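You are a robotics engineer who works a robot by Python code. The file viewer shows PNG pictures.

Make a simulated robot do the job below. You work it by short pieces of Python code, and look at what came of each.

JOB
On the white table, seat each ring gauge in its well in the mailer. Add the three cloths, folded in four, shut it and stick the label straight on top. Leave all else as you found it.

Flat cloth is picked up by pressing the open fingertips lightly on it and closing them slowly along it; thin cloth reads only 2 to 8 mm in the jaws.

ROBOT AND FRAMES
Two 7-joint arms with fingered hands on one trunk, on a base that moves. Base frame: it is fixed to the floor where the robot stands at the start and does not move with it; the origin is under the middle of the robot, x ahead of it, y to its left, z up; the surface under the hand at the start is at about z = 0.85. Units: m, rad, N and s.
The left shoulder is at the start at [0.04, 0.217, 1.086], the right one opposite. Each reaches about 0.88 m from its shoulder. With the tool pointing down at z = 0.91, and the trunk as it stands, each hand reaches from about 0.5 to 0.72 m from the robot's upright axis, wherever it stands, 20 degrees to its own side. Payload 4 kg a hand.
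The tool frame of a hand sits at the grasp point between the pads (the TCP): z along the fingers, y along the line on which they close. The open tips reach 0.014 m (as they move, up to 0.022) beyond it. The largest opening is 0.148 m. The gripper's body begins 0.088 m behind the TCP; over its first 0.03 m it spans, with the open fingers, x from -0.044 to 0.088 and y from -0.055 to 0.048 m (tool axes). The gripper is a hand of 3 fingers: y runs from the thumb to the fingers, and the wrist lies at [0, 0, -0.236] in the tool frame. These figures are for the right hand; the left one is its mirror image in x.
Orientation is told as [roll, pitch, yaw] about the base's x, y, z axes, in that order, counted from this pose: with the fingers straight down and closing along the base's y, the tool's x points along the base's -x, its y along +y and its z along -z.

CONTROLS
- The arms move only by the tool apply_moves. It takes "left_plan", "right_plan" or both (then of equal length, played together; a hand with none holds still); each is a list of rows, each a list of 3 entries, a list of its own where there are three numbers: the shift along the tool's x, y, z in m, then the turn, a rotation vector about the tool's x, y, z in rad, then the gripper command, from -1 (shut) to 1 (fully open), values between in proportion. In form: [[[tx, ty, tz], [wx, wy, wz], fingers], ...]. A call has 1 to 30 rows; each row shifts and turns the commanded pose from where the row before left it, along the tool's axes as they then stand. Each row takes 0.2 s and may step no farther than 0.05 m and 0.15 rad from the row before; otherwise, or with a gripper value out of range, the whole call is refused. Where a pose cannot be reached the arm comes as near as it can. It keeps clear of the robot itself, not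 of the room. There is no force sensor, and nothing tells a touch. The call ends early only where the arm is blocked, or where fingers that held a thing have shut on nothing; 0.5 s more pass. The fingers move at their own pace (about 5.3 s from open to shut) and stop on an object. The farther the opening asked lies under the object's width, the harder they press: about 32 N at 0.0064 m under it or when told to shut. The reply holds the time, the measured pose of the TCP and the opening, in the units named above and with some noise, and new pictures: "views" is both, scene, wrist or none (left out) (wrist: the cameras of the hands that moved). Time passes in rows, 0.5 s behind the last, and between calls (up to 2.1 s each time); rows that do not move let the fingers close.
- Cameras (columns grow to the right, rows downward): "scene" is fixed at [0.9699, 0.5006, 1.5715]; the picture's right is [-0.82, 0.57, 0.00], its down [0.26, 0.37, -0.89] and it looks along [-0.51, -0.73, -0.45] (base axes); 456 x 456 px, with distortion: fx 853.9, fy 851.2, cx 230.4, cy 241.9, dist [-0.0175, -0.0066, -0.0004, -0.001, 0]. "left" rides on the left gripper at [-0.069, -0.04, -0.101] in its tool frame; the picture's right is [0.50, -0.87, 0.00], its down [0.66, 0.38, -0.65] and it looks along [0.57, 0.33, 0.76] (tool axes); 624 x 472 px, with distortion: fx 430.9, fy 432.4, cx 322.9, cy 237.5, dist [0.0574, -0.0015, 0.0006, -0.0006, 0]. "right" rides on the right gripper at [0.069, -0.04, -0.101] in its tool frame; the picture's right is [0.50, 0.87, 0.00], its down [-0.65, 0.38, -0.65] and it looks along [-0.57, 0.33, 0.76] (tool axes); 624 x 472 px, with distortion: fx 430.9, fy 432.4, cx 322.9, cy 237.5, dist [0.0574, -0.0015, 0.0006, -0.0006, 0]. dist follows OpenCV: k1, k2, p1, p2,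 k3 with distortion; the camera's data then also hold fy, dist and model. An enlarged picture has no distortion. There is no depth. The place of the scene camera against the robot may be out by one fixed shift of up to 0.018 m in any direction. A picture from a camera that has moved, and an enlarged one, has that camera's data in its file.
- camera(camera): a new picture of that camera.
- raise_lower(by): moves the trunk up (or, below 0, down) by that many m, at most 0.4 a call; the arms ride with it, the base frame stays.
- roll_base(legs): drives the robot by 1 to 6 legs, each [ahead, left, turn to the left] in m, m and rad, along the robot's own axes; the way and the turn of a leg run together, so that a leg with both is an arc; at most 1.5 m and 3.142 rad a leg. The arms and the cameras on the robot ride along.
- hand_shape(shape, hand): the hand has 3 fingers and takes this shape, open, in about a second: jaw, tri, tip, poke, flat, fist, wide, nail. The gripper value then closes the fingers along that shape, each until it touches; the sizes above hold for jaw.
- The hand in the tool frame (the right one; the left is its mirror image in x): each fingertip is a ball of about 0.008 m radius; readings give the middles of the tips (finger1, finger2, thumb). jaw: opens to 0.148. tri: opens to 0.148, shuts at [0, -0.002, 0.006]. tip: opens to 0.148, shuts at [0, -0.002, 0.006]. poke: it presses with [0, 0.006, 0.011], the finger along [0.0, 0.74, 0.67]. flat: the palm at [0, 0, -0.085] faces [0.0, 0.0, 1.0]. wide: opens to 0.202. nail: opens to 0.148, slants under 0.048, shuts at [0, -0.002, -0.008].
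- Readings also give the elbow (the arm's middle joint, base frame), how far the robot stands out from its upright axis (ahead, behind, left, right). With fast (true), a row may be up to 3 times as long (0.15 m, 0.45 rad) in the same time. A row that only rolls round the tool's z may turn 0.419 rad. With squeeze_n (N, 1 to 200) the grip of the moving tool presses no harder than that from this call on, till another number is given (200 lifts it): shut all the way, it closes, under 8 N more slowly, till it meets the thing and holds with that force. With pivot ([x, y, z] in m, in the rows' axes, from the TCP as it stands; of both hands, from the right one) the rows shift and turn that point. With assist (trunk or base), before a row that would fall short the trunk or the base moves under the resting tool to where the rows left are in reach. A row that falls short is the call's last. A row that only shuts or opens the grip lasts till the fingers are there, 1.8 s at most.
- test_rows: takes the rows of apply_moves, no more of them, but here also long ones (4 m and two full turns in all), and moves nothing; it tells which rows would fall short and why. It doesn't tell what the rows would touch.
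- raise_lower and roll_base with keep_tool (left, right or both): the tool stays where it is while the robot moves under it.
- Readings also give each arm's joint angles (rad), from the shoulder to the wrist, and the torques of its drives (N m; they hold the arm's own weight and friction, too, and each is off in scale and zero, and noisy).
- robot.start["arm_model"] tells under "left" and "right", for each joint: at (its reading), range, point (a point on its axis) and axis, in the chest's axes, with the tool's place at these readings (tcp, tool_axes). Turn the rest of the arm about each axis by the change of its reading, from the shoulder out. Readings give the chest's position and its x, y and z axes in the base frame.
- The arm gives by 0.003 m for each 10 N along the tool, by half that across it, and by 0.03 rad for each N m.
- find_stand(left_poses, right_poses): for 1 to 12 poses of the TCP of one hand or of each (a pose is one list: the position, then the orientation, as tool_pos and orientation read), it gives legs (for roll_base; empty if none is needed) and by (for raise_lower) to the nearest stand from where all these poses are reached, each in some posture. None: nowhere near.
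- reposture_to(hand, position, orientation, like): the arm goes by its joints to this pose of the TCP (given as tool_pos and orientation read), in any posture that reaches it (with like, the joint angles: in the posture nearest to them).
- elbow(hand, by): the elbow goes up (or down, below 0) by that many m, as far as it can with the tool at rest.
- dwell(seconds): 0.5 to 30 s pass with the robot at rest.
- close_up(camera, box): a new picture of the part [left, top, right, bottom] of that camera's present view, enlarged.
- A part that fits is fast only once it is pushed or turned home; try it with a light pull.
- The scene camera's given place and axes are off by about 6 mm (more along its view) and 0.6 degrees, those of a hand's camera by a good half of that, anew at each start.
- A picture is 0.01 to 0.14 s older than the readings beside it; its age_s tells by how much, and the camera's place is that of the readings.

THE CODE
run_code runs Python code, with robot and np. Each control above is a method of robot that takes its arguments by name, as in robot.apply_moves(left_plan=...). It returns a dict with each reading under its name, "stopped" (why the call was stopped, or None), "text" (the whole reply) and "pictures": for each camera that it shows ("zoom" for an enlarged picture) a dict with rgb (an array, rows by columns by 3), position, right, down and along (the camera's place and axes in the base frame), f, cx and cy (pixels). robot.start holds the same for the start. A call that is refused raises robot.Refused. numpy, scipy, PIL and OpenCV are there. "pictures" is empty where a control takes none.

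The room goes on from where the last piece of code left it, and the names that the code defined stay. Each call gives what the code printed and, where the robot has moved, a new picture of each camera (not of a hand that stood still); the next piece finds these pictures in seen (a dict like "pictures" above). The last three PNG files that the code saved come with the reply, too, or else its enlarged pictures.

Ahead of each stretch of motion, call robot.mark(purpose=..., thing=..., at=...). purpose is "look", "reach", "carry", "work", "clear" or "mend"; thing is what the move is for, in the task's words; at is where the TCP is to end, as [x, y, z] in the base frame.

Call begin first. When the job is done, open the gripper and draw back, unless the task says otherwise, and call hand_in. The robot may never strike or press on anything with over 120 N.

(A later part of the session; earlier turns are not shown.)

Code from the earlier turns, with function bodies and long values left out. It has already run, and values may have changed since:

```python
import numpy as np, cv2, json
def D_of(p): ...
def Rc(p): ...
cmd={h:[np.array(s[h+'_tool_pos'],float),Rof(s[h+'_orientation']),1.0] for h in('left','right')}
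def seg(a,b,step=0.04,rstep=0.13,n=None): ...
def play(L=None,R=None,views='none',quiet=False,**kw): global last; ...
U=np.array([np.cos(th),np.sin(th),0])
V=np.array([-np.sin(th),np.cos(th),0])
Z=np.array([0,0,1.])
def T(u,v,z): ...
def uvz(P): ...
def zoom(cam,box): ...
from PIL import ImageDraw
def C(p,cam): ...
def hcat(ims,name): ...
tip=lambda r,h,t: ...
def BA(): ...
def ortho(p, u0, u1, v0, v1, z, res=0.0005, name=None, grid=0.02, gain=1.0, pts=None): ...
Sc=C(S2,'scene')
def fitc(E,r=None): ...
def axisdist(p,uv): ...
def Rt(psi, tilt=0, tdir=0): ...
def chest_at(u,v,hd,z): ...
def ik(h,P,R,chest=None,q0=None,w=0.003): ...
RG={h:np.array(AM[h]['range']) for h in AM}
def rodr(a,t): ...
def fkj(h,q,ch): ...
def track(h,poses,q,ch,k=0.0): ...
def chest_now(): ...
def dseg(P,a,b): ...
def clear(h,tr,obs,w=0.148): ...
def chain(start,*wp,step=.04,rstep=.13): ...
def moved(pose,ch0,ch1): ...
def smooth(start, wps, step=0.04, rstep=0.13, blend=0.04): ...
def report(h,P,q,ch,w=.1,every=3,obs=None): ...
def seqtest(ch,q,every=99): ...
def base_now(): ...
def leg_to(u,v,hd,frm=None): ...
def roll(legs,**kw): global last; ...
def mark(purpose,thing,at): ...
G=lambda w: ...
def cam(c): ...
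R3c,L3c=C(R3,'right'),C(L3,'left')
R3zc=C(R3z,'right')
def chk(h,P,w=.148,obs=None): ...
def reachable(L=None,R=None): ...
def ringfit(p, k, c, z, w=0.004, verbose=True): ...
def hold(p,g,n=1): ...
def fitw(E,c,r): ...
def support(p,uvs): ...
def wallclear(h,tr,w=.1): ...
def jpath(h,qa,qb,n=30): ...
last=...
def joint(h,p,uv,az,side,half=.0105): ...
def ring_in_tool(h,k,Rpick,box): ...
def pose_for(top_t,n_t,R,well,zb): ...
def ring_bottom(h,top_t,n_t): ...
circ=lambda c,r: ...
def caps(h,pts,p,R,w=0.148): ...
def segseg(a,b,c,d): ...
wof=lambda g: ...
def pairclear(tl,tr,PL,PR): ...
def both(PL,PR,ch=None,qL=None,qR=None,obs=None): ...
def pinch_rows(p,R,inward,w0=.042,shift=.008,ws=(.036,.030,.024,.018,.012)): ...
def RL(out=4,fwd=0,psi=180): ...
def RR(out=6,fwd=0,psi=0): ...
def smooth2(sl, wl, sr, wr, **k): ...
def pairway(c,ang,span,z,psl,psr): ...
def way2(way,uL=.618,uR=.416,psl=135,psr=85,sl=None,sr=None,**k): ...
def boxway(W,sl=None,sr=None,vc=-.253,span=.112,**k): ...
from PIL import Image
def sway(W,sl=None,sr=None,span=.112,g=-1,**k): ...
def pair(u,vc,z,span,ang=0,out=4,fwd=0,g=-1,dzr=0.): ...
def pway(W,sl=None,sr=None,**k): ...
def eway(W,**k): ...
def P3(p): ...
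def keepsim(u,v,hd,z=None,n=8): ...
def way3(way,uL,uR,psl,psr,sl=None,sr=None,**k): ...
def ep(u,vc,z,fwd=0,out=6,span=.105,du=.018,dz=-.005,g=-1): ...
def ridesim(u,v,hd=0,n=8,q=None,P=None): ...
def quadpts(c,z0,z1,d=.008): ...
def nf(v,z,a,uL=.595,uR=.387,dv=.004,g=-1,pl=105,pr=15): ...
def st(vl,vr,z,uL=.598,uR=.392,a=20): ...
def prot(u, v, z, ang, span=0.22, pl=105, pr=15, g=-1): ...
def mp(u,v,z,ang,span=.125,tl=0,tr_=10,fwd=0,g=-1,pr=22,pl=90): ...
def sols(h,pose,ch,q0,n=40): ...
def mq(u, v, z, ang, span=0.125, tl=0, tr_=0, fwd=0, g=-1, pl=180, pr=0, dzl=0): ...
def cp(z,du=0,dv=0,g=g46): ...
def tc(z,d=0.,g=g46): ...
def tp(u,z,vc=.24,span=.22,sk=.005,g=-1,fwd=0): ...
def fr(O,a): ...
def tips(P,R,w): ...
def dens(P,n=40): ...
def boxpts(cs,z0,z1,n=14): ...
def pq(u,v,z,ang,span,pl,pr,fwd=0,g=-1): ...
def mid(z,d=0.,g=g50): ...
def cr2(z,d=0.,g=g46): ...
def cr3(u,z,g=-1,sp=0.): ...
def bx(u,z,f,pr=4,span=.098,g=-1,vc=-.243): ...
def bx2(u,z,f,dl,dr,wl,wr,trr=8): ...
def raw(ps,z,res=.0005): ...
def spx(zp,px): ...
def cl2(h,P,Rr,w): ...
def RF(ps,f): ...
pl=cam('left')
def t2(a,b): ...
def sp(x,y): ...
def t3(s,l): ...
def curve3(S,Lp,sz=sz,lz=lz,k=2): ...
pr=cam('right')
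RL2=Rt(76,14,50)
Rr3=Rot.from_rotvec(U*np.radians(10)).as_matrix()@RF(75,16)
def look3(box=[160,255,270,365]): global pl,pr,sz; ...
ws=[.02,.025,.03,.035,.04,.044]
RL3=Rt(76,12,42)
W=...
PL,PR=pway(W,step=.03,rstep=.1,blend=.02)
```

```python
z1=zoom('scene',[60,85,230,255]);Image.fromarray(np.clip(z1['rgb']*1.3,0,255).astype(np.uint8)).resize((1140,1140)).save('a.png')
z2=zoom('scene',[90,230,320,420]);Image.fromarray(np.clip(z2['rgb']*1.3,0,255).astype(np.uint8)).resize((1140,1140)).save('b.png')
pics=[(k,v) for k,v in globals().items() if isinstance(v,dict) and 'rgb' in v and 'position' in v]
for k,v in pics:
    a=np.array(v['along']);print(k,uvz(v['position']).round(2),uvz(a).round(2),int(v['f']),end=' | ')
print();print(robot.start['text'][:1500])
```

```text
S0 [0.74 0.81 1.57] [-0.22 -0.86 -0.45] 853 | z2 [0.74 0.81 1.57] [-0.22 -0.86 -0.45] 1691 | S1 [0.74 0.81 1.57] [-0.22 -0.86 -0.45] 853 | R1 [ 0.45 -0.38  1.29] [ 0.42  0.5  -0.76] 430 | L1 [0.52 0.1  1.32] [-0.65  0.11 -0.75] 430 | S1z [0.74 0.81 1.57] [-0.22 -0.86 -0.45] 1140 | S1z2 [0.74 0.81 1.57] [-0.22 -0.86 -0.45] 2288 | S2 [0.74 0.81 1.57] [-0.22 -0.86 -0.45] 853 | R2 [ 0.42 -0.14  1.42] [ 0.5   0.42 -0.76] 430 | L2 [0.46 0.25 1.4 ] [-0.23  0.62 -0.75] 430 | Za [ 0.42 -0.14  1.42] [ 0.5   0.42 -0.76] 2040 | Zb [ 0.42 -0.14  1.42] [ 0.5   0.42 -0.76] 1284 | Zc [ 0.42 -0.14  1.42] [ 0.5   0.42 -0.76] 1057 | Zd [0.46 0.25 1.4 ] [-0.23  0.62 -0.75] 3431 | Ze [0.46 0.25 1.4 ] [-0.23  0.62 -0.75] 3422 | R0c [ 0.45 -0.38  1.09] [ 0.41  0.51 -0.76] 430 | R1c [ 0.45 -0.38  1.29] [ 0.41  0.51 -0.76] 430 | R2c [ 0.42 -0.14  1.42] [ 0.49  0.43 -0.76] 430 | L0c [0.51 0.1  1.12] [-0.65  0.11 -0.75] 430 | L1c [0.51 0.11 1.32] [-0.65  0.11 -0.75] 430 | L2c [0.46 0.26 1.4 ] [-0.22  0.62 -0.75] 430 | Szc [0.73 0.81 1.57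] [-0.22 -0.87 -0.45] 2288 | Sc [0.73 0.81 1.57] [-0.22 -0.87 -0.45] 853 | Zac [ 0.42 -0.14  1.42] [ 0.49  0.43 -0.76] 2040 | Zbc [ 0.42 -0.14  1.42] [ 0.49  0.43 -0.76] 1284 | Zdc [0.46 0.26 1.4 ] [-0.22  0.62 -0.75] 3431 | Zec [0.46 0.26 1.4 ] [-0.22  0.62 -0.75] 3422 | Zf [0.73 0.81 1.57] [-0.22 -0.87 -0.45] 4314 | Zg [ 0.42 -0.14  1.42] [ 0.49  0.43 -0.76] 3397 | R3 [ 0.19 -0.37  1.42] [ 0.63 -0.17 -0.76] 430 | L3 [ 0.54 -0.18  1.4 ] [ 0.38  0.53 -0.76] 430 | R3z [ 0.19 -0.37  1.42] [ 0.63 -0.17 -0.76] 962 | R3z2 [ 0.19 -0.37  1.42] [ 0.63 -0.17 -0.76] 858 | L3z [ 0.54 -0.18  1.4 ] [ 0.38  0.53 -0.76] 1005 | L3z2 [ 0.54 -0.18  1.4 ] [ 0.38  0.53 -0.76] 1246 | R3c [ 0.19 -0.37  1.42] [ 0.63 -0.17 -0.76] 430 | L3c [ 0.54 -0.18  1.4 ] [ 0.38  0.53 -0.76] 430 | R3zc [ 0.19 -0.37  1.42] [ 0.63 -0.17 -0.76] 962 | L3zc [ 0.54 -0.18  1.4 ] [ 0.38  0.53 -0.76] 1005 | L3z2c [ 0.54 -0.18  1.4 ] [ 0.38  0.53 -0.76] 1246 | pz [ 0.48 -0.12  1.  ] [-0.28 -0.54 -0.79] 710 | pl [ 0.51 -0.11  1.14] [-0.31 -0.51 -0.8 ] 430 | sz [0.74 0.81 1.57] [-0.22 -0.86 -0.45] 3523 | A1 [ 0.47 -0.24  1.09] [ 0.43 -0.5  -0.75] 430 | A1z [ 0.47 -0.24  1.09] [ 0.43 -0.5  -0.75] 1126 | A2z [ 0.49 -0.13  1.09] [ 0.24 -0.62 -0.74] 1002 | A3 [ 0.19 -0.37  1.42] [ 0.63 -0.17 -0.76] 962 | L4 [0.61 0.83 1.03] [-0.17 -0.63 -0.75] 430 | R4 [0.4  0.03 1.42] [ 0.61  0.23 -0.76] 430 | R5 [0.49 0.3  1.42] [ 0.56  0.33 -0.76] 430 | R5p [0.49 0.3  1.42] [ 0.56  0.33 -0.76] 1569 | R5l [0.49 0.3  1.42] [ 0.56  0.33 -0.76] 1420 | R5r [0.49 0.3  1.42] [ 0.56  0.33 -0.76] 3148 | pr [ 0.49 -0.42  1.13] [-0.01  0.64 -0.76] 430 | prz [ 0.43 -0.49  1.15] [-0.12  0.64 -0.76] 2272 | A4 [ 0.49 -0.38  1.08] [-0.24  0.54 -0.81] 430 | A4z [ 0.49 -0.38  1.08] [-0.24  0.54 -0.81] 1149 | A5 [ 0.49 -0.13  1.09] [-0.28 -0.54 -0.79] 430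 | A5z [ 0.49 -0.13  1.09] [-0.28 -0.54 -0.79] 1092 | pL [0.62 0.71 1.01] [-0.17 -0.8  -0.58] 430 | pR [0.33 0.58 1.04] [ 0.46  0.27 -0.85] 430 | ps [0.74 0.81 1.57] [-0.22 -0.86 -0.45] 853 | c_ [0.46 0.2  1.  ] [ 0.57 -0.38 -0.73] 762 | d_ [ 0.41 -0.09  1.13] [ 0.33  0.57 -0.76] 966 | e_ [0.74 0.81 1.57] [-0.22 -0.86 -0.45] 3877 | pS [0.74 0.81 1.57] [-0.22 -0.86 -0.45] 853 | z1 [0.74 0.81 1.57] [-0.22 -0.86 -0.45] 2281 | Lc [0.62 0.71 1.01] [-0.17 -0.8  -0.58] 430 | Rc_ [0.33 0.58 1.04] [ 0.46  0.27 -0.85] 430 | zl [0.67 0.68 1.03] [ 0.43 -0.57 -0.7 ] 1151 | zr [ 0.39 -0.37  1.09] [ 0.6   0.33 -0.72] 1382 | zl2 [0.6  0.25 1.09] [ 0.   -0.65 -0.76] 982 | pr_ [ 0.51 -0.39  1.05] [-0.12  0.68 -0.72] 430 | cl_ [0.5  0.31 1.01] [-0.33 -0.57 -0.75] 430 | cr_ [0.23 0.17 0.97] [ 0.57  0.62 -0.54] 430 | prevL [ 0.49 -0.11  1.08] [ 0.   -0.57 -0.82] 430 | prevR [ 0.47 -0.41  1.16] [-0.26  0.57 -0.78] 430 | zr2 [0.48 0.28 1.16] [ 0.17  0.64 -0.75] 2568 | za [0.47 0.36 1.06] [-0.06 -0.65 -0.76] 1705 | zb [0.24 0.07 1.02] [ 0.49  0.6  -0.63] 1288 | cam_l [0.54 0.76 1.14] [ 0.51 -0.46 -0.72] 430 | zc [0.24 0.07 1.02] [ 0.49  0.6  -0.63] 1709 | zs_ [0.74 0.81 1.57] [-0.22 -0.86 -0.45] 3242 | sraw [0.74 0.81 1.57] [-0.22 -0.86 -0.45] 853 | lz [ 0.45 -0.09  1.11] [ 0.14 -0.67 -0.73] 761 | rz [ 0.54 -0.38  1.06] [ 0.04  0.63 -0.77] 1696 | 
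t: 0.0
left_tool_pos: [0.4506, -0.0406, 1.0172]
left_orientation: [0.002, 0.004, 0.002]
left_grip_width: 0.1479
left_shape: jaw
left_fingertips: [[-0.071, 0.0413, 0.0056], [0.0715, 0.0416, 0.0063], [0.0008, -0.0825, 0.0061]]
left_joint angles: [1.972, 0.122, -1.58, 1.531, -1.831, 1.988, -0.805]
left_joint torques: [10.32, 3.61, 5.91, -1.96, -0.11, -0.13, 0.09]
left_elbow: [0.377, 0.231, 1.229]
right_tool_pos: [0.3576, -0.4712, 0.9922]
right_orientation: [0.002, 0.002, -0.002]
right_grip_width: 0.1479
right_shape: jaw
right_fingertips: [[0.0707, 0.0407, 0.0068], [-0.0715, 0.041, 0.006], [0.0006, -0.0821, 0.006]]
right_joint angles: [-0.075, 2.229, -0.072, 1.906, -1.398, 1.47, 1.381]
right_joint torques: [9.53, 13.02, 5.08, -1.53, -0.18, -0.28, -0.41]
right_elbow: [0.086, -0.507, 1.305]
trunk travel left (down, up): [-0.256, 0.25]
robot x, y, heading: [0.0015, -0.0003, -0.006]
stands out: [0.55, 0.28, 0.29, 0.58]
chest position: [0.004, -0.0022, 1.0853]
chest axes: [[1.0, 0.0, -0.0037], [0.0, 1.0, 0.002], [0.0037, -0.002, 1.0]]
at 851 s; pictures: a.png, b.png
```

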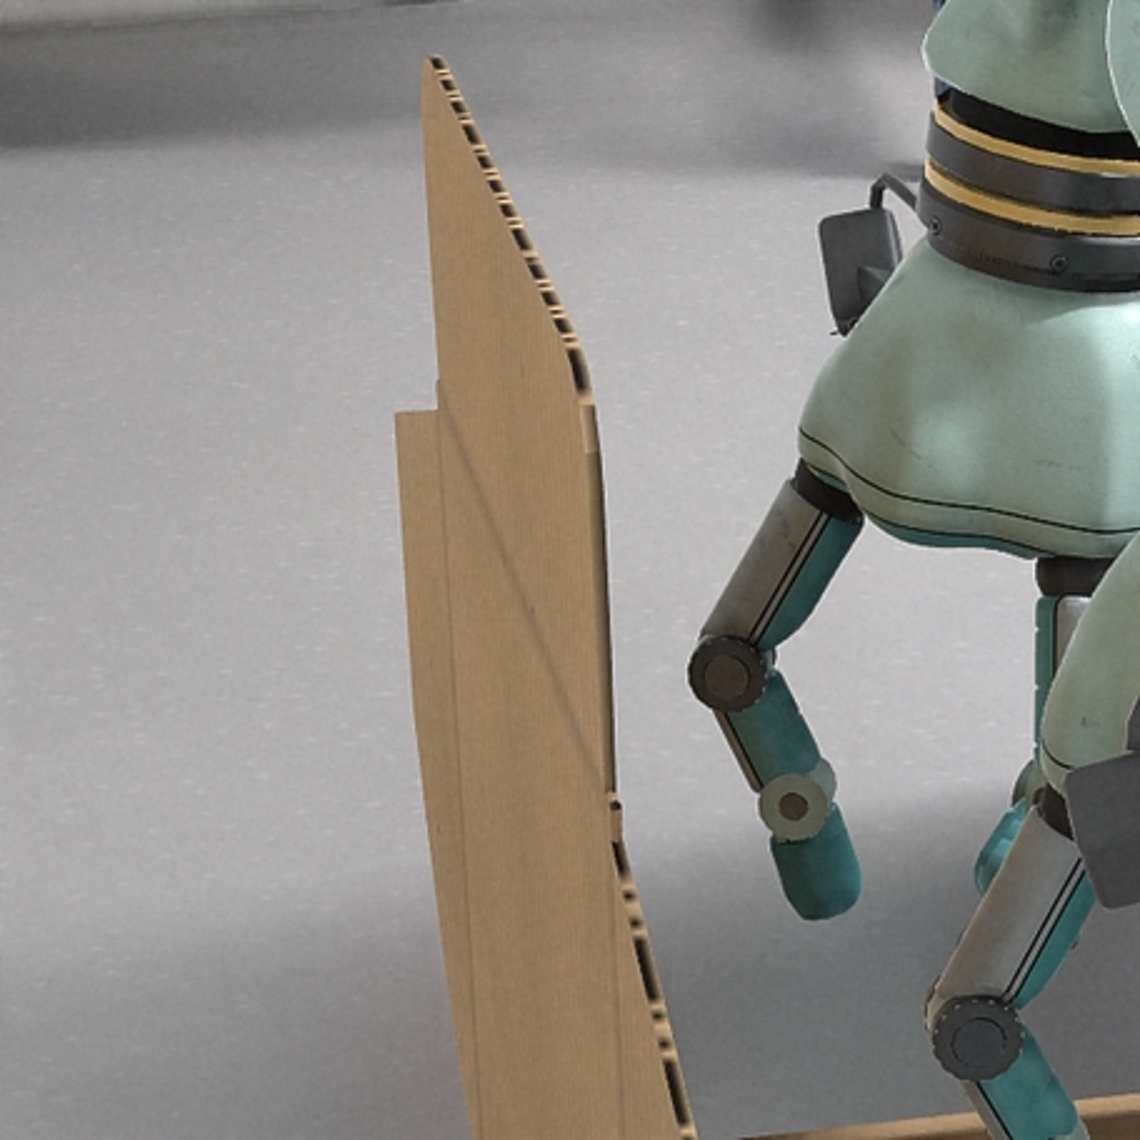

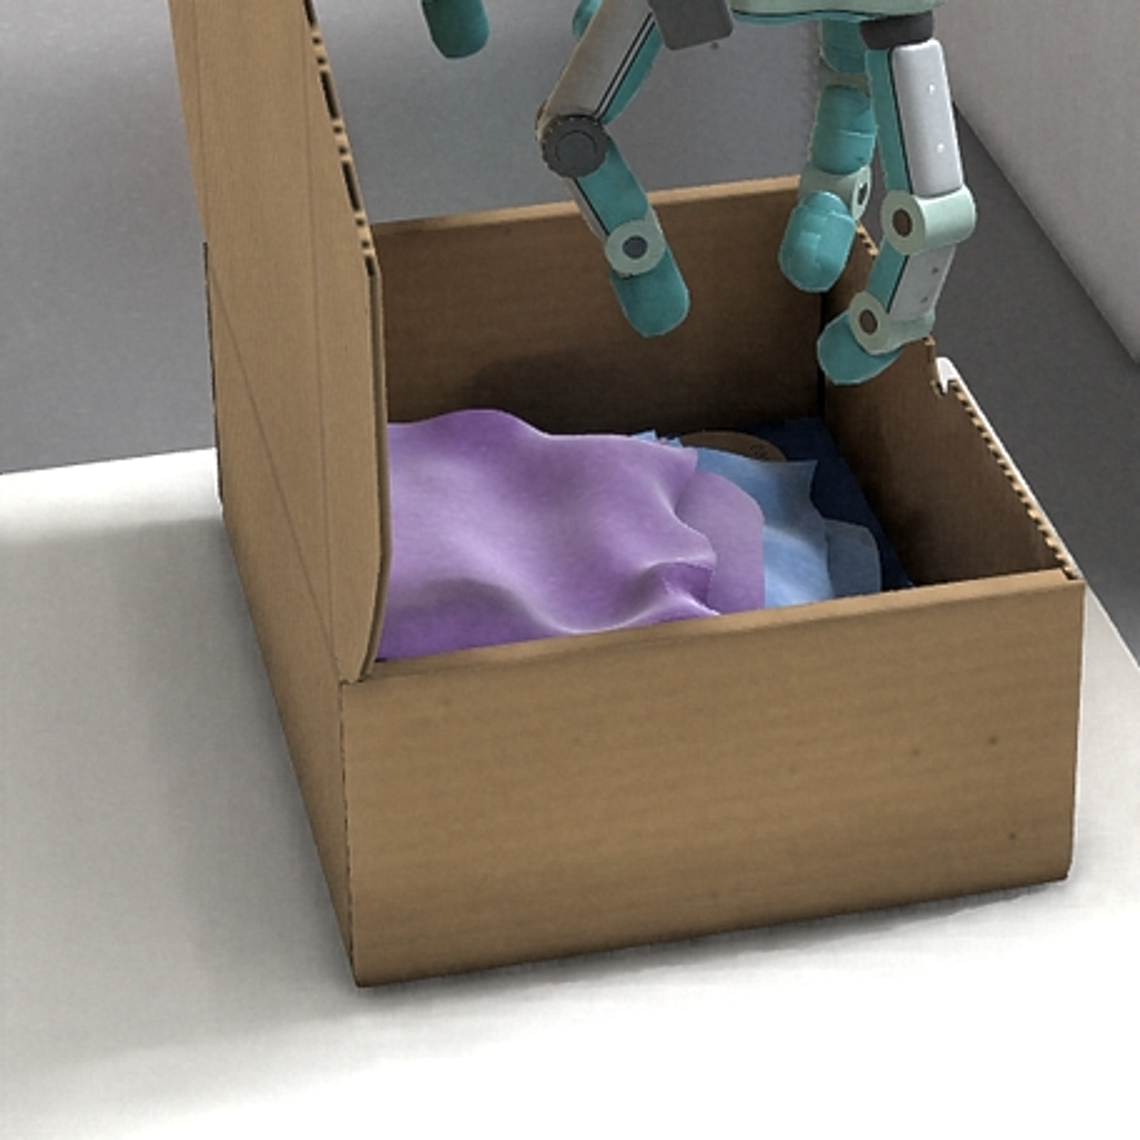

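```python
def rectu(p,u,v0=-.5,v1=0.0,z0=.84,z1=1.26,res=.0005,name=None,gain=1.0,grid=.02):
    zs=np.arange(z1,z0,-res);vs=np.arange(v1,v0,-res);ZZ,VV=np.meshgrid(zs,vs,indexing='ij')
    P=u*U+VV[...,None]*V+ZZ[...,None]*Z
    c=(P-np.array(p['position']))@Rc(p);x=c[...,0]/c[...,2];y=c[...,1]/c[...,2]
    k1,k2,p1,p2,k3=D_of(p);r2=x*x+y*y;f=1+k1*r2+k2*r2*r2
    mx=(x*f+2*p1*x*y+p2*(r2+2*x*x))*p['f']+p['cx'];my=(y*f+p1*(r2+2*y*y)+2*p2*x*y)*p.get('fy',p['f'])+p['cy']
    bad=(c[...,2]<=0)|(r2>2.5);mx[bad]=-99
    a=cv2.remap(p['rgb'],mx.astype(np.float32),my.astype(np.float32),cv2.INTER_CUBIC)
    im=Image.fromarray(np.clip(a*float(gain),0,255).astype(np.uint8));d=ImageDraw.Draw(im)
    for z in np.arange(np.ceil(z0/grid),z1/grid)*grid:
        d.text((1,(z1-z)/res-5),'%.2f'%z,fill=(255,0,0))
        for v in np.arange(np.ceil(v0/grid),v1/grid)*grid:
            X,Y=(v1-v)/res,(z1-z)/res;d.ellipse([X-1,Y-1,X+1,Y+1],fill=(255,0,0))
    for v in np.arange(np.ceil(v0/grid),v1/grid)*grid:d.text(((v1-v)/res-12,1),'%.2f'%v,fill=(255,0,0))
    if name:im.save(name+'.png')
    return im
rectu(R3c,.596,name='a');rectu(R3zc,.596,name='b');rectu(C(z1,'scene') if False else Sc,.6,name='c')
```

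```text
at 851 s; pictures: a.png, b.png, c.png
```

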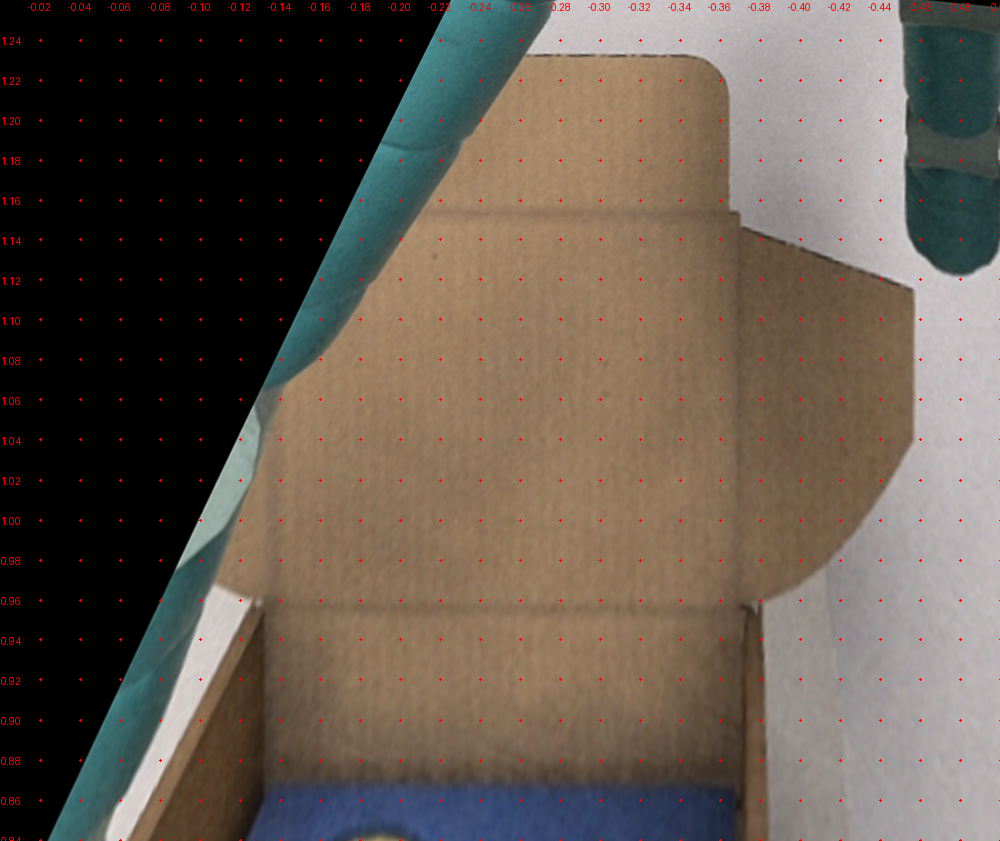

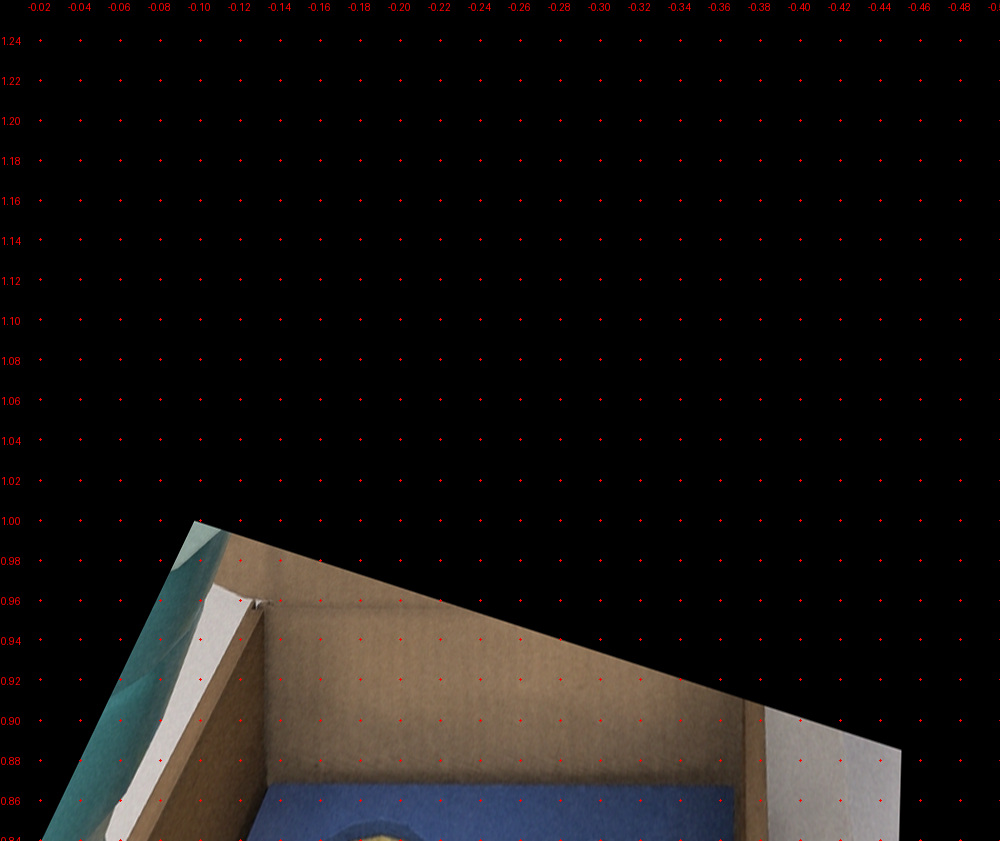

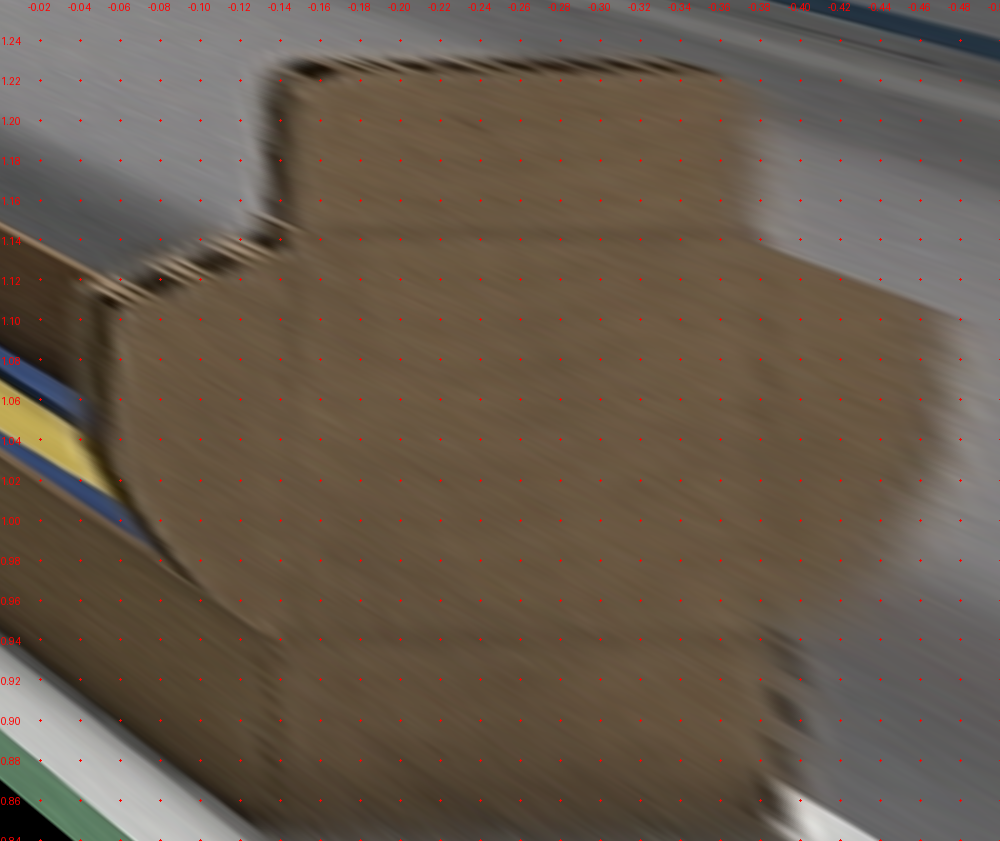

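```python
ortho(pr,.37,.63,-.41,-.09,.952,res=.0003,name='a',gain=1.3);ortho(pl,.37,.63,-.41,-.09,.952,res=.0003,name='b',gain=1.6)
print(RG['left'],RG['right']); print(last['text'])
```

```text
[[-1.1519  2.9671]
 [-0.4014  2.5656]
 [-2.5656  2.5656]
 [ 0.0349  2.5133]
 [-2.8623  2.8623]
 [-2.8623  2.8623]
 [-3.002   3.002 ]] [[-1.1519  2.9671]
 [-0.4014  2.5656]
 [-2.5656  2.5656]
 [ 0.0349  2.5133]
 [-2.8623  2.8623]
 [-2.8623  2.8623]
 [-3.002   3.002 ]]
t: 850.6
left_tool_pos: [0.3845, -0.3197, 1.0306]
left_orientation: [-0.078, -0.038, 1.127]
left_grip_width: 0.0461
left_shape: jaw
left_fingertips: [[-0.0281, 0.0165, 0.0062], [0.0278, 0.0154, 0.0069], [0.0, -0.0317, 0.0056]]
left_joint angles: [1.728, 0.34, -1.925, 1.335, -1.894, 1.536, 0.429]
left_joint torques: [12.81, 0.88, 6.19, -0.95, -0.19, -0.07, 0.08]
left_elbow: [0.256, -0.065, 1.333]
right_tool_pos: [0.3439, -0.4958, 1.0293]
right_orientation: [-0.161, -0.058, 0.906]
right_grip_width: 0.0368
right_shape: jaw
right_fingertips: [[0.023, 0.0128, 0.0061], [-0.0239, 0.0147, 0.0058], [0.0001, -0.0278, 0.0067]]
right_joint angles: [1.742, 0.211, -1.983, 1.25, -1.829, 1.388, 0.93]
right_joint torques: [22.69, 1.35, 5.66, 0.48, -0.33, -0.33, -0.36]
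right_elbow: [0.062, -0.609, 1.338]
left joints allow a turn about the tool's z of: [3.316, -2.967]
right joints allow a turn about the tool's z of: [2.094, -3.84]
trunk travel left (down, up): [-0.46, 0.046]
robot x, y, heading: [-0.2205, -0.2186, -0.363]
stands out: [0.68, 0.28, 0.39, 0.34]
chest position: [-0.2125, -0.2223, 1.2876]
chest axes: [[0.9367, -0.35, -0.0059], [0.35, 0.9368, 0.0], [0.0055, -0.002, 1.0]]
at 851 s; pictures: a.png, b.png
```

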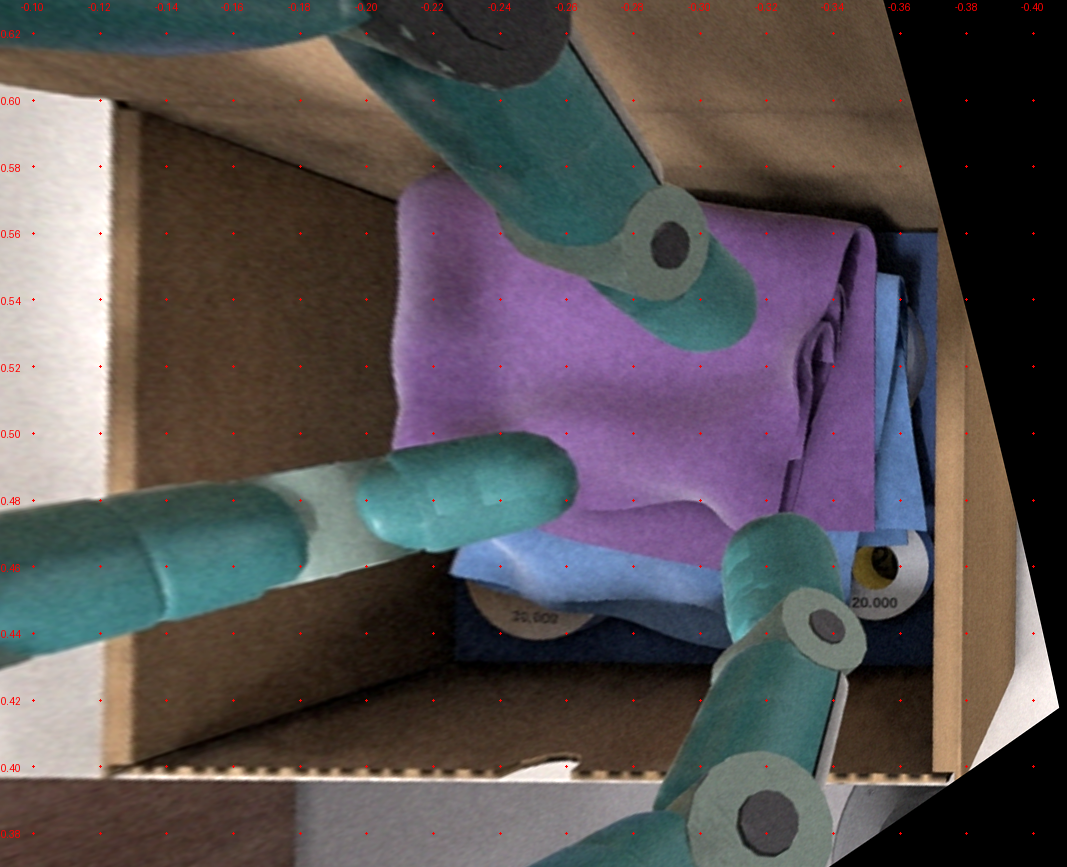

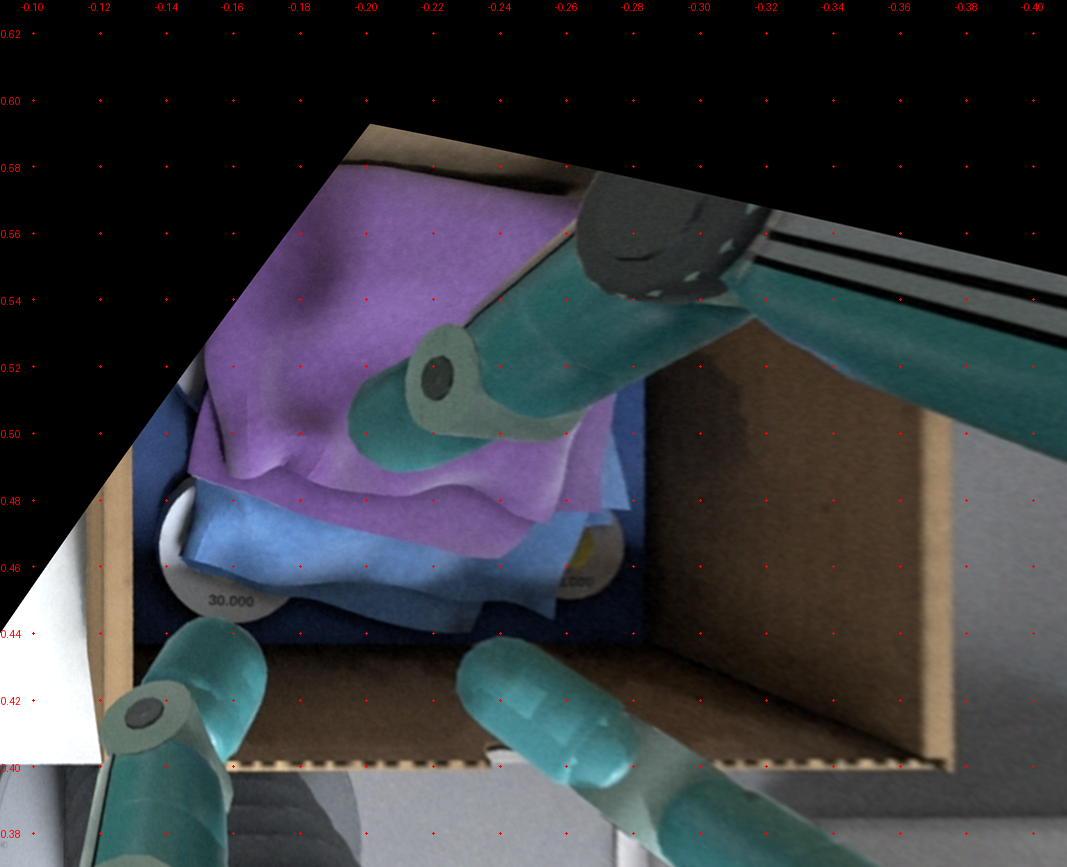

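```python
HU,HZ,VC,HW,LL,TT=.598,.953,-.2515,.1165,.1975,.080
def sn(al):
    a=np.radians(al);return -np.cos(a)*U+np.sin(a)*Z,-np.sin(a)*U-np.cos(a)*Z
def flap_pose(h,al,ph,g=-1,S=.156,d=.066,off=.003,ds=0):
    sg=1 if h=='left' else -1;s,n=sn(al);p=np.radians(ph)
    R=RF(90+sg*ph,90-al)
    P=T(HU,VC+sg*HW,HZ)+s*(S+ds)+d*(np.cos(p)*sg*V+np.sin(p)*n)+off*R[:,1]
    return (P,R,g)
def flap_path(h,alend=38,phend=95):
    out=[]
    for t in np.linspace(0,1,17)[1:]:
        out.append(flap_pose(h,90-12*t**2,phend*t))
    for a in np.linspace(78,alend,10)[1:]: out.append(flap_pose(h,a,phend))
    return out
print(uvz(flap_pose('left',90,0)[0]),uvz(flap_pose('right',90,0)[0]),uvz(flap_pose('left',90,0)[1][:,1]),uvz(flap_pose('right',90,0)[1][:,1]))
ch0=chest_now()
def trysim(ub,zc,vb=-.2515,verbose=False):
    ch=chest_at(ub+.007,vb,0,zc);res={}
    for h in('left','right'):
        a=moved(cmd[h],ch0,ch);b=flap_pose(h,90,0,ds=.055)
        P=seg(a,b,.03,.1)+seg(b,flap_pose(h,90,0),.02)+flap_path(h)
        tr=track(h,P,last[h+'_joint angles'],ch);res[h]=(P,tr)
    return ch,res
for zc in(1.15,1.2,1.25,1.2876,1.32):
    for ub in(-.09,-.06,-.03,0):
        ch,res=trysim(ub,zc);o=[]
        for h in res:
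            tr=res[h][1];lo,hi=RG[h].T;Q=np.array([t[0] for t in tr]);m=np.minimum(Q-lo,hi-Q)
            o.append((round(max(t[1] for t in tr),4),m.min(0).round(2).tolist(),round(np.abs(np.diff(Q,axis=0)).max(),2)))
        print(zc,ub,o[0],o[1][0])
```

```text
[ 0.595 -0.069  1.109] [ 0.595 -0.434  1.109] [-1. -0.  0.] [-1. -0.  0.]
1.15 -0.09 (0.5085, [0.53, 0.35, 0.26, 0.09, 1.01, 0.57, 2.02], np.float64(0.3)) 0.0894
1.15 -0.06 (0.4145, [0.95, 0.38, 0.36, 0.09, 0.27, 0.5, 1.75], np.float64(0.37)) 0.5422
1.15 -0.03 (0.0849, [0.87, 0.56, 0.44, 0.09, 0.1, 0.63, 0.08], np.float64(0.2)) 0.0852
1.15 0 (0.096, [0.8, 0.69, 0.52, 0.08, 0.1, 0.73, 0.06], np.float64(0.22)) 0.0962
1.2 -0.09 (0.1315, [1.03, 0.44, 0.48, 0.2, 0.14, 0.66, 0.24], np.float64(0.27)) 0.1353
1.2 -0.06 (0.1327, [0.95, 0.46, 0.42, 0.25, 0.18, 0.64, 0.08], np.float64(0.34)) 0.1333
1.2 -0.03 (0.13, [0.92, 0.65, 0.53, 0.15, 0.13, 0.8, 0.06], np.float64(0.22)) 0.1301
1.2 0 (0.1267, [0.87, 0.75, 0.57, 0.05, 0.07, 0.85, 0.05], np.float64(0.2)) 0.1266
1.25 -0.09 (0.3875, [1.09, 0.38, 0.46, 0.08, 0.53, 0.75, 1.61], np.float64(0.29)) 0.3851
1.25 -0.06 (0.1802, [0.94, 0.58, 0.52, 0.33, 0.24, 0.85, 0.06], np.float64(0.18)) 0.1805
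1.25 -0.03 (0.1762, [0.99, 0.71, 0.57, 0.22, 0.14, 0.93, 0.08], np.float64(0.2)) 0.1767
1.25 0 (0.173, [0.95, 0.76, 0.6, 0.12, 0.1, 0.96, 0.04], np.float64(0.22)) 0.1727
1.2876 -0.09 (0.3531, [1.15, 0.38, 0.43, 0.08, 0.27, 0.8, 1.4], np.float64(0.35)) 0.3699
1.2876 -0.06 (0.1812, [1.09, 0.63, 0.56, 0.34, 0.09, 0.95, 0.11], np.float64(0.2)) 0.1824
1.2876 -0.03 (0.2236, [0.95, 0.74, 0.59, 0.31, 0.24, 1.01, 0.07], np.float64(0.15)) 0.2242
1.2876 0 (0.2187, [1.0, 0.76, 0.62, 0.2, 0.15, 1.03, 0.09], np.float64(0.2)) 0.22
1.32 -0.09 (0.3712, [1.19, 0.37, 0.5, 0.04, 0.3, 0.85, 1.53], np.float64(0.5)) 0.3704
1.32 -0.06 (0.2279, [1.08, 0.65, 0.56, 0.43, 0.22, 1.03, 0.1], np.float64(0.15)) 0.2294
1.32 -0.03 (0.227, [1.04, 0.75, 0.58, 0.32, 0.15, 1.08, 0.05], np.float64(0.15)) 0.2263
1.32 0 (0.266, [0.95, 0.77, 0.59, 0.29, 0.26, 1.11, 0.1], np.float64(0.15)) 0.2235
at 851 s; pictures: none, as the robot has not moved
```

```python
ch,res=trysim(-.04,1.18)
P,tr=res['left']
for p,t in zip(P,tr): print(uvz(p[0]).round(3),round(t[1],3),t[0].round(2),uvz(t[2][3]).round(2))
print(robot.start['arm_model']['left'])
```

```text
[ 0.564 -0.125  0.952] 0.0 [ 1.76  0.34 -1.92  1.29 -1.86  1.58  0.37] [0.35 0.06 1.24]
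[ 0.568 -0.118  0.979] 0.0 [ 1.81  0.34 -1.92  1.26 -1.83  1.63  0.31] [0.35 0.06 1.25]
[ 0.572 -0.111  1.005] 0.0 [ 1.85  0.34 -1.93  1.21 -1.8   1.69  0.24] [0.35 0.06 1.27]
[ 0.576 -0.104  1.032] 0.0 [ 1.89  0.33 -1.93  1.16 -1.77  1.74  0.17] [0.34 0.06 1.28]
[ 0.58  -0.097  1.058] 0.0 [ 1.93  0.32 -1.95  1.09 -1.75  1.81  0.09] [0.34 0.06 1.3 ]
[ 0.583 -0.09   1.085] 0.0 [ 1.97  0.3  -1.97  1.01 -1.73  1.87  0.  ] [0.34 0.05 1.31]
[ 0.587 -0.083  1.111] 0.0 [ 2.    0.27 -1.99  0.91 -1.72  1.95 -0.1 ] [0.33 0.04 1.32]
[ 0.591 -0.076  1.138] 0.0 [ 2.03  0.23 -2.03  0.78 -1.71  2.04 -0.22] [0.33 0.03 1.33]
[ 0.595 -0.069  1.164] 0.0 [ 2.05  0.17 -2.09  0.6  -1.71  2.16 -0.39] [0.33 0.   1.34]
[ 0.595 -0.069  1.146] 0.0 [ 2.03  0.21 -2.06  0.69 -1.71  2.09 -0.31] [0.33 0.02 1.33]
[ 0.595 -0.069  1.127] 0.0 [ 2.01  0.23 -2.04  0.76 -1.71  2.04 -0.24] [0.34 0.03 1.32]
[ 0.595 -0.069  1.109] 0.0 [ 1.99  0.26 -2.02  0.81 -1.71  1.99 -0.18] [0.34 0.03 1.32]
[ 0.588 -0.07   1.109] 0.0 [ 2.    0.28 -2.01  0.88 -1.71  1.97 -0.03] [0.33 0.04 1.32]
[ 0.581 -0.071  1.109] 0.0 [ 2.01  0.31 -1.99  0.94 -1.72  1.96  0.12] [0.33 0.05 1.32]
[ 0.574 -0.073  1.109] 0.0 [ 2.01  0.33 -1.98  1.01 -1.72  1.94  0.27] [0.33 0.06 1.32]
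[ 0.567 -0.076  1.109] 0.0 [ 2.02  0.35 -1.96  1.07 -1.73  1.93  0.43] [0.32 0.07 1.32]
[ 0.56  -0.079  1.108] 0.0 [ 2.03  0.37 -1.94  1.13 -1.74  1.91  0.58] [0.32 0.07 1.33]
[ 0.553 -0.083  1.108] 0.0 [ 2.03  0.39 -1.93  1.19 -1.75  1.9   0.74] [0.32 0.08 1.33]
[ 0.546 -0.088  1.107] 0.0 [ 2.03  0.41 -1.91  1.24 -1.76  1.88  0.89] [0.32 0.09 1.33]
[ 0.539 -0.093  1.106] 0.0 [ 2.03  0.42 -1.89  1.3  -1.77  1.87  1.04] [0.32 0.09 1.33]
[ 0.533 -0.098  1.105] 0.0 [ 2.03  0.43 -1.87  1.35 -1.78  1.86  1.2 ] [0.31 0.09 1.33]
[ 0.527 -0.104  1.104] 0.0 [ 2.03  0.44 -1.86  1.4  -1.8   1.84  1.36] [0.31 0.1  1.33]
[ 0.522 -0.11   1.102] 0.0 [ 2.03  0.45 -1.84  1.45 -1.81  1.83  1.51] [0.31 0.1  1.32]
[ 0.517 -0.117  1.1  ] 0.0 [ 2.02  0.45 -1.82  1.49 -1.83  1.82  1.67] [0.31 0.1  1.32]
[ 0.512 -0.123  1.099] 0.0 [ 2.02  0.45 -1.8   1.53 -1.85  1.8   1.82] [0.31 0.1  1.32]
[ 0.508 -0.13   1.096] 0.0 [ 2.01  0.45 -1.79  1.58 -1.88  1.79  1.97] [0.31 0.1  1.32]
[ 0.505 -0.137  1.094] 0.0 [ 2.    0.45 -1.77  1.62 -1.91  1.78  2.13] [0.32 0.1  1.32]
[ 0.502 -0.144  1.092] 0.0 [ 1.99  0.45 -1.75  1.65 -1.94  1.77  2.28] [0.32 0.1  1.32]
[ 0.491 -0.144  1.084] 0.0 [ 1.99  0.49 -1.75  1.79 -2.01  1.73  2.41] [0.31 0.11 1.31]
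[ 0.481 -0.144  1.075] 0.0 [ 1.98  0.51 -1.75  1.92 -2.1   1.7   2.54] [0.31 0.12 1.31]
[ 0.472 -0.144  1.066] 0.0 [ 1.97  0.53 -1.76  2.03 -2.2   1.68  2.66] [0.31 0.13 1.31]
[ 0.464 -0.144  1.056] 0.0 [ 1.97  0.54 -1.79  2.14 -2.32  1.67  2.78] [0.31 0.13 1.3 ]
[ 0.456 -0.144  1.045] 0.0 [ 1.96  0.54 -1.82  2.24 -2.45  1.69  2.9 ] [0.31 0.13 1.3 ]
[ 0.449 -0.144  1.034] 0.0 [ 1.87  0.54 -1.79  2.32 -2.65  1.82  2.92] [0.32 0.13 1.27]
[ 0.444 -0.144  1.022] 0.043 [ 1.94  0.56 -1.81  2.33 -2.65  1.78  2.92] [0.31 0.14 1.29]
[ 0.439 -0.144  1.01 ] 0.086 [ 2.    0.58 -1.84  2.33 -2.65  1.75  2.92] [0.3  0.14 1.31]
[ 0.435 -0.144  0.997] 0.13 [ 2.06  0.6  -1.86  2.33 -2.65  1.73  2.92] [0.29 0.15 1.32]
{'at': [1.97152, 0.12147, -1.5797, 1.53118, -1.83068, 1.98758, -0.80495], 'range': [[-1.15192, 2.96706], [-0.40143, 2.56563], [-2.56563, 2.56563], [0.03491, 2.51327], [-2.86234, 2.86234], [-2.86234, 2.86234], [-3.00197, 3.00197]], 'point': [[0.036, 0.1486, 0.0007], [0.036, 0.2188, 0.0005], [0.1359, 0.2321, 0.0433], [0.3727, 0.2335, 0.1443], [0.4134, 0.1506, 0.1611], [0.4419, -0.0358, 0.1718], [0.4422, -0.036, 0.1168]], 'axis': [[0.0, -1.0, 0.002], [-0.3935, 0.0019, 0.9193], [-0.9125, -0.1219, -0.3904], [0.3925, 0.007, -0.9197], [-0.151, 0.9869, -0.057], [0.5964, 0.627, 0.5012], [-0.0047, 0.0029, 1.0]], 'slides': [False, False, False, False, False, False, False], 'tcp': [0.443, -0.0365, -0.0638], 'tool_axes': [[-1.0, -0.0024, -0.0047], [-0.0024, 1.0, -0.0029], [0.0047, -0.0029, -1.0]]}
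at 851 s; pictures: none, as the robot has not moved
```

```python
def flap_pose(h,al,ph,g=-1,S=.156,d=.064,off=.003,ds=0):
    sg=1 if h=='left' else -1;s,n=sn(al);p=np.radians(ph)
    R=RF(90+sg*(ph-60),90-al)
    dd=np.cos(p)*sg*V+np.sin(p)*n;out=np.sin(p)*sg*V-np.cos(p)*n
    P=T(HU,VC+sg*HW,HZ)+s*(S+ds)+d*dd+off*out
    return (P,R,g)
for h in('left','right'):
    P,R,g=flap_pose(h,90,0);print(np.round(tips(P,R,.03),3),uvz(P+R@np.array([.069*(1 if h=='right' else -1),-.04,-.101])).round(3))
for zc in(1.1,1.15,1.2,1.25,1.2876,1.32):
    for ub in(-.09,-.06,-.03):
        ch,res=trysim(ub,zc);o=[]
        for h in res:
            tr=res[h][1];lo,hi=RG[h].T;Q=np.array([t[0] for t in tr]);m=np.minimum(Q-lo,hi-Q)
            e=np.array([t[1] for t in tr]);bad=np.where(e>.002)[0]-len(e)
            o.append((round(e.max(),3),bad.tolist()[:1]+bad.tolist()[-1:],m.min(0).round(2).tolist(),round(np.abs(np.diff(Q,axis=0)).max(),2)))
        print(zc,ub,o[0],o[1][0])
```

```text
[[ 0.578 -0.071  1.103]
 [ 0.612 -0.051  1.103]
 [ 0.612 -0.091  1.103]] [ 0.681 -0.071  1.21 ]
[[ 0.612 -0.452  1.103]
 [ 0.578 -0.432  1.103]
 [ 0.612 -0.412  1.103]] [ 0.681 -0.432  1.21 ]
1.1 -0.09 (np.float64(0.509), [-32, -1], [0.35, 0.34, 0.33, 0.11, 1.01, 0.48, 1.38], np.float64(0.33)) 0.51
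1.1 -0.06 (np.float64(0.048), [-31, -24], [0.81, 0.36, 0.24, 0.08, 0.05, 0.46, 0.9], np.float64(0.51)) 0.059
1.1 -0.03 (np.float64(0.645), [-29, -1], [0.42, 0.36, 0.16, 0.05, 0.95, 0.29, 1.02], np.float64(0.41)) 0.65
1.15 -0.09 (np.float64(0.379), [-31, -1], [0.97, 0.36, 0.35, 0.11, 0.29, 0.57, 1.38], np.float64(0.43)) 0.536
1.15 -0.06 (np.float64(0.565), [-30, -1], [0.5, 0.37, 0.26, 0.08, 1.01, 0.5, 1.26], np.float64(0.52)) 0.568
1.15 -0.03 (np.float64(0.044), [-2, -1], [0.73, 0.51, 0.32, 0.09, 0.12, 0.59, 0.52], np.float64(0.33)) 0.045
1.2 -0.09 (np.float64(0.046), [-30, -1], [0.78, 0.39, 0.15, 0.16, 0.04, 0.63, 0.47], np.float64(0.61)) 0.493
1.2 -0.06 (np.float64(0.598), [-29, -1], [0.71, 0.37, 0.28, 0.05, 1.01, 0.54, 1.21], np.float64(0.47)) 0.62
1.2 -0.03 (np.float64(0.065), [-2, -1], [0.78, 0.62, 0.27, 0.08, 0.05, 0.81, 0.5], np.float64(0.34)) 0.084
1.25 -0.09 (np.float64(0.402), [-30, -1], [1.11, 0.38, 0.44, 0.1, 0.56, 0.73, 1.39], np.float64(0.33)) 0.347
1.25 -0.06 (np.float64(0.112), [-3, -1], [0.85, 0.54, 0.28, 0.23, 0.11, 0.84, 0.62], np.float64(0.33)) 0.135
1.25 -0.03 (np.float64(0.119), [-3, -1], [0.88, 0.68, 0.4, 0.14, 0.06, 0.95, 0.71], np.float64(0.18)) 0.131
1.2876 -0.09 (np.float64(0.126), [-29, -1], [1.05, 0.42, 0.39, 0.21, 0.06, 0.81, 0.81], np.float64(0.37)) 0.139
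1.2876 -0.06 (np.float64(0.136), [-3, -1], [1.01, 0.59, 0.4, 0.28, 0.04, 0.95, 0.77], np.float64(0.22)) 0.134
1.2876 -0.03 (np.float64(0.155), [-4, -1], [0.86, 0.71, 0.3, 0.21, 0.12, 1.03, 0.63], np.float64(0.33)) 0.179
1.32 -0.09 (np.float64(0.188), [-29, -1], [1.07, 0.39, 0.44, 0.09, 0.2, 0.89, 0.93], np.float64(0.27)) 0.138
1.32 -0.06 (np.float64(0.158), [-4, -1], [1.01, 0.62, 0.28, 0.35, 0.09, 1.03, 0.67], np.float64(0.32)) 0.185
1.32 -0.03 (np.float64(0.18), [-4, -1], [1.0, 0.73, 0.42, 0.25, 0.07, 1.1, 0.79], np.float64(0.22)) 0.181
at 851 s; pictures: none, as the robot has not moved
```

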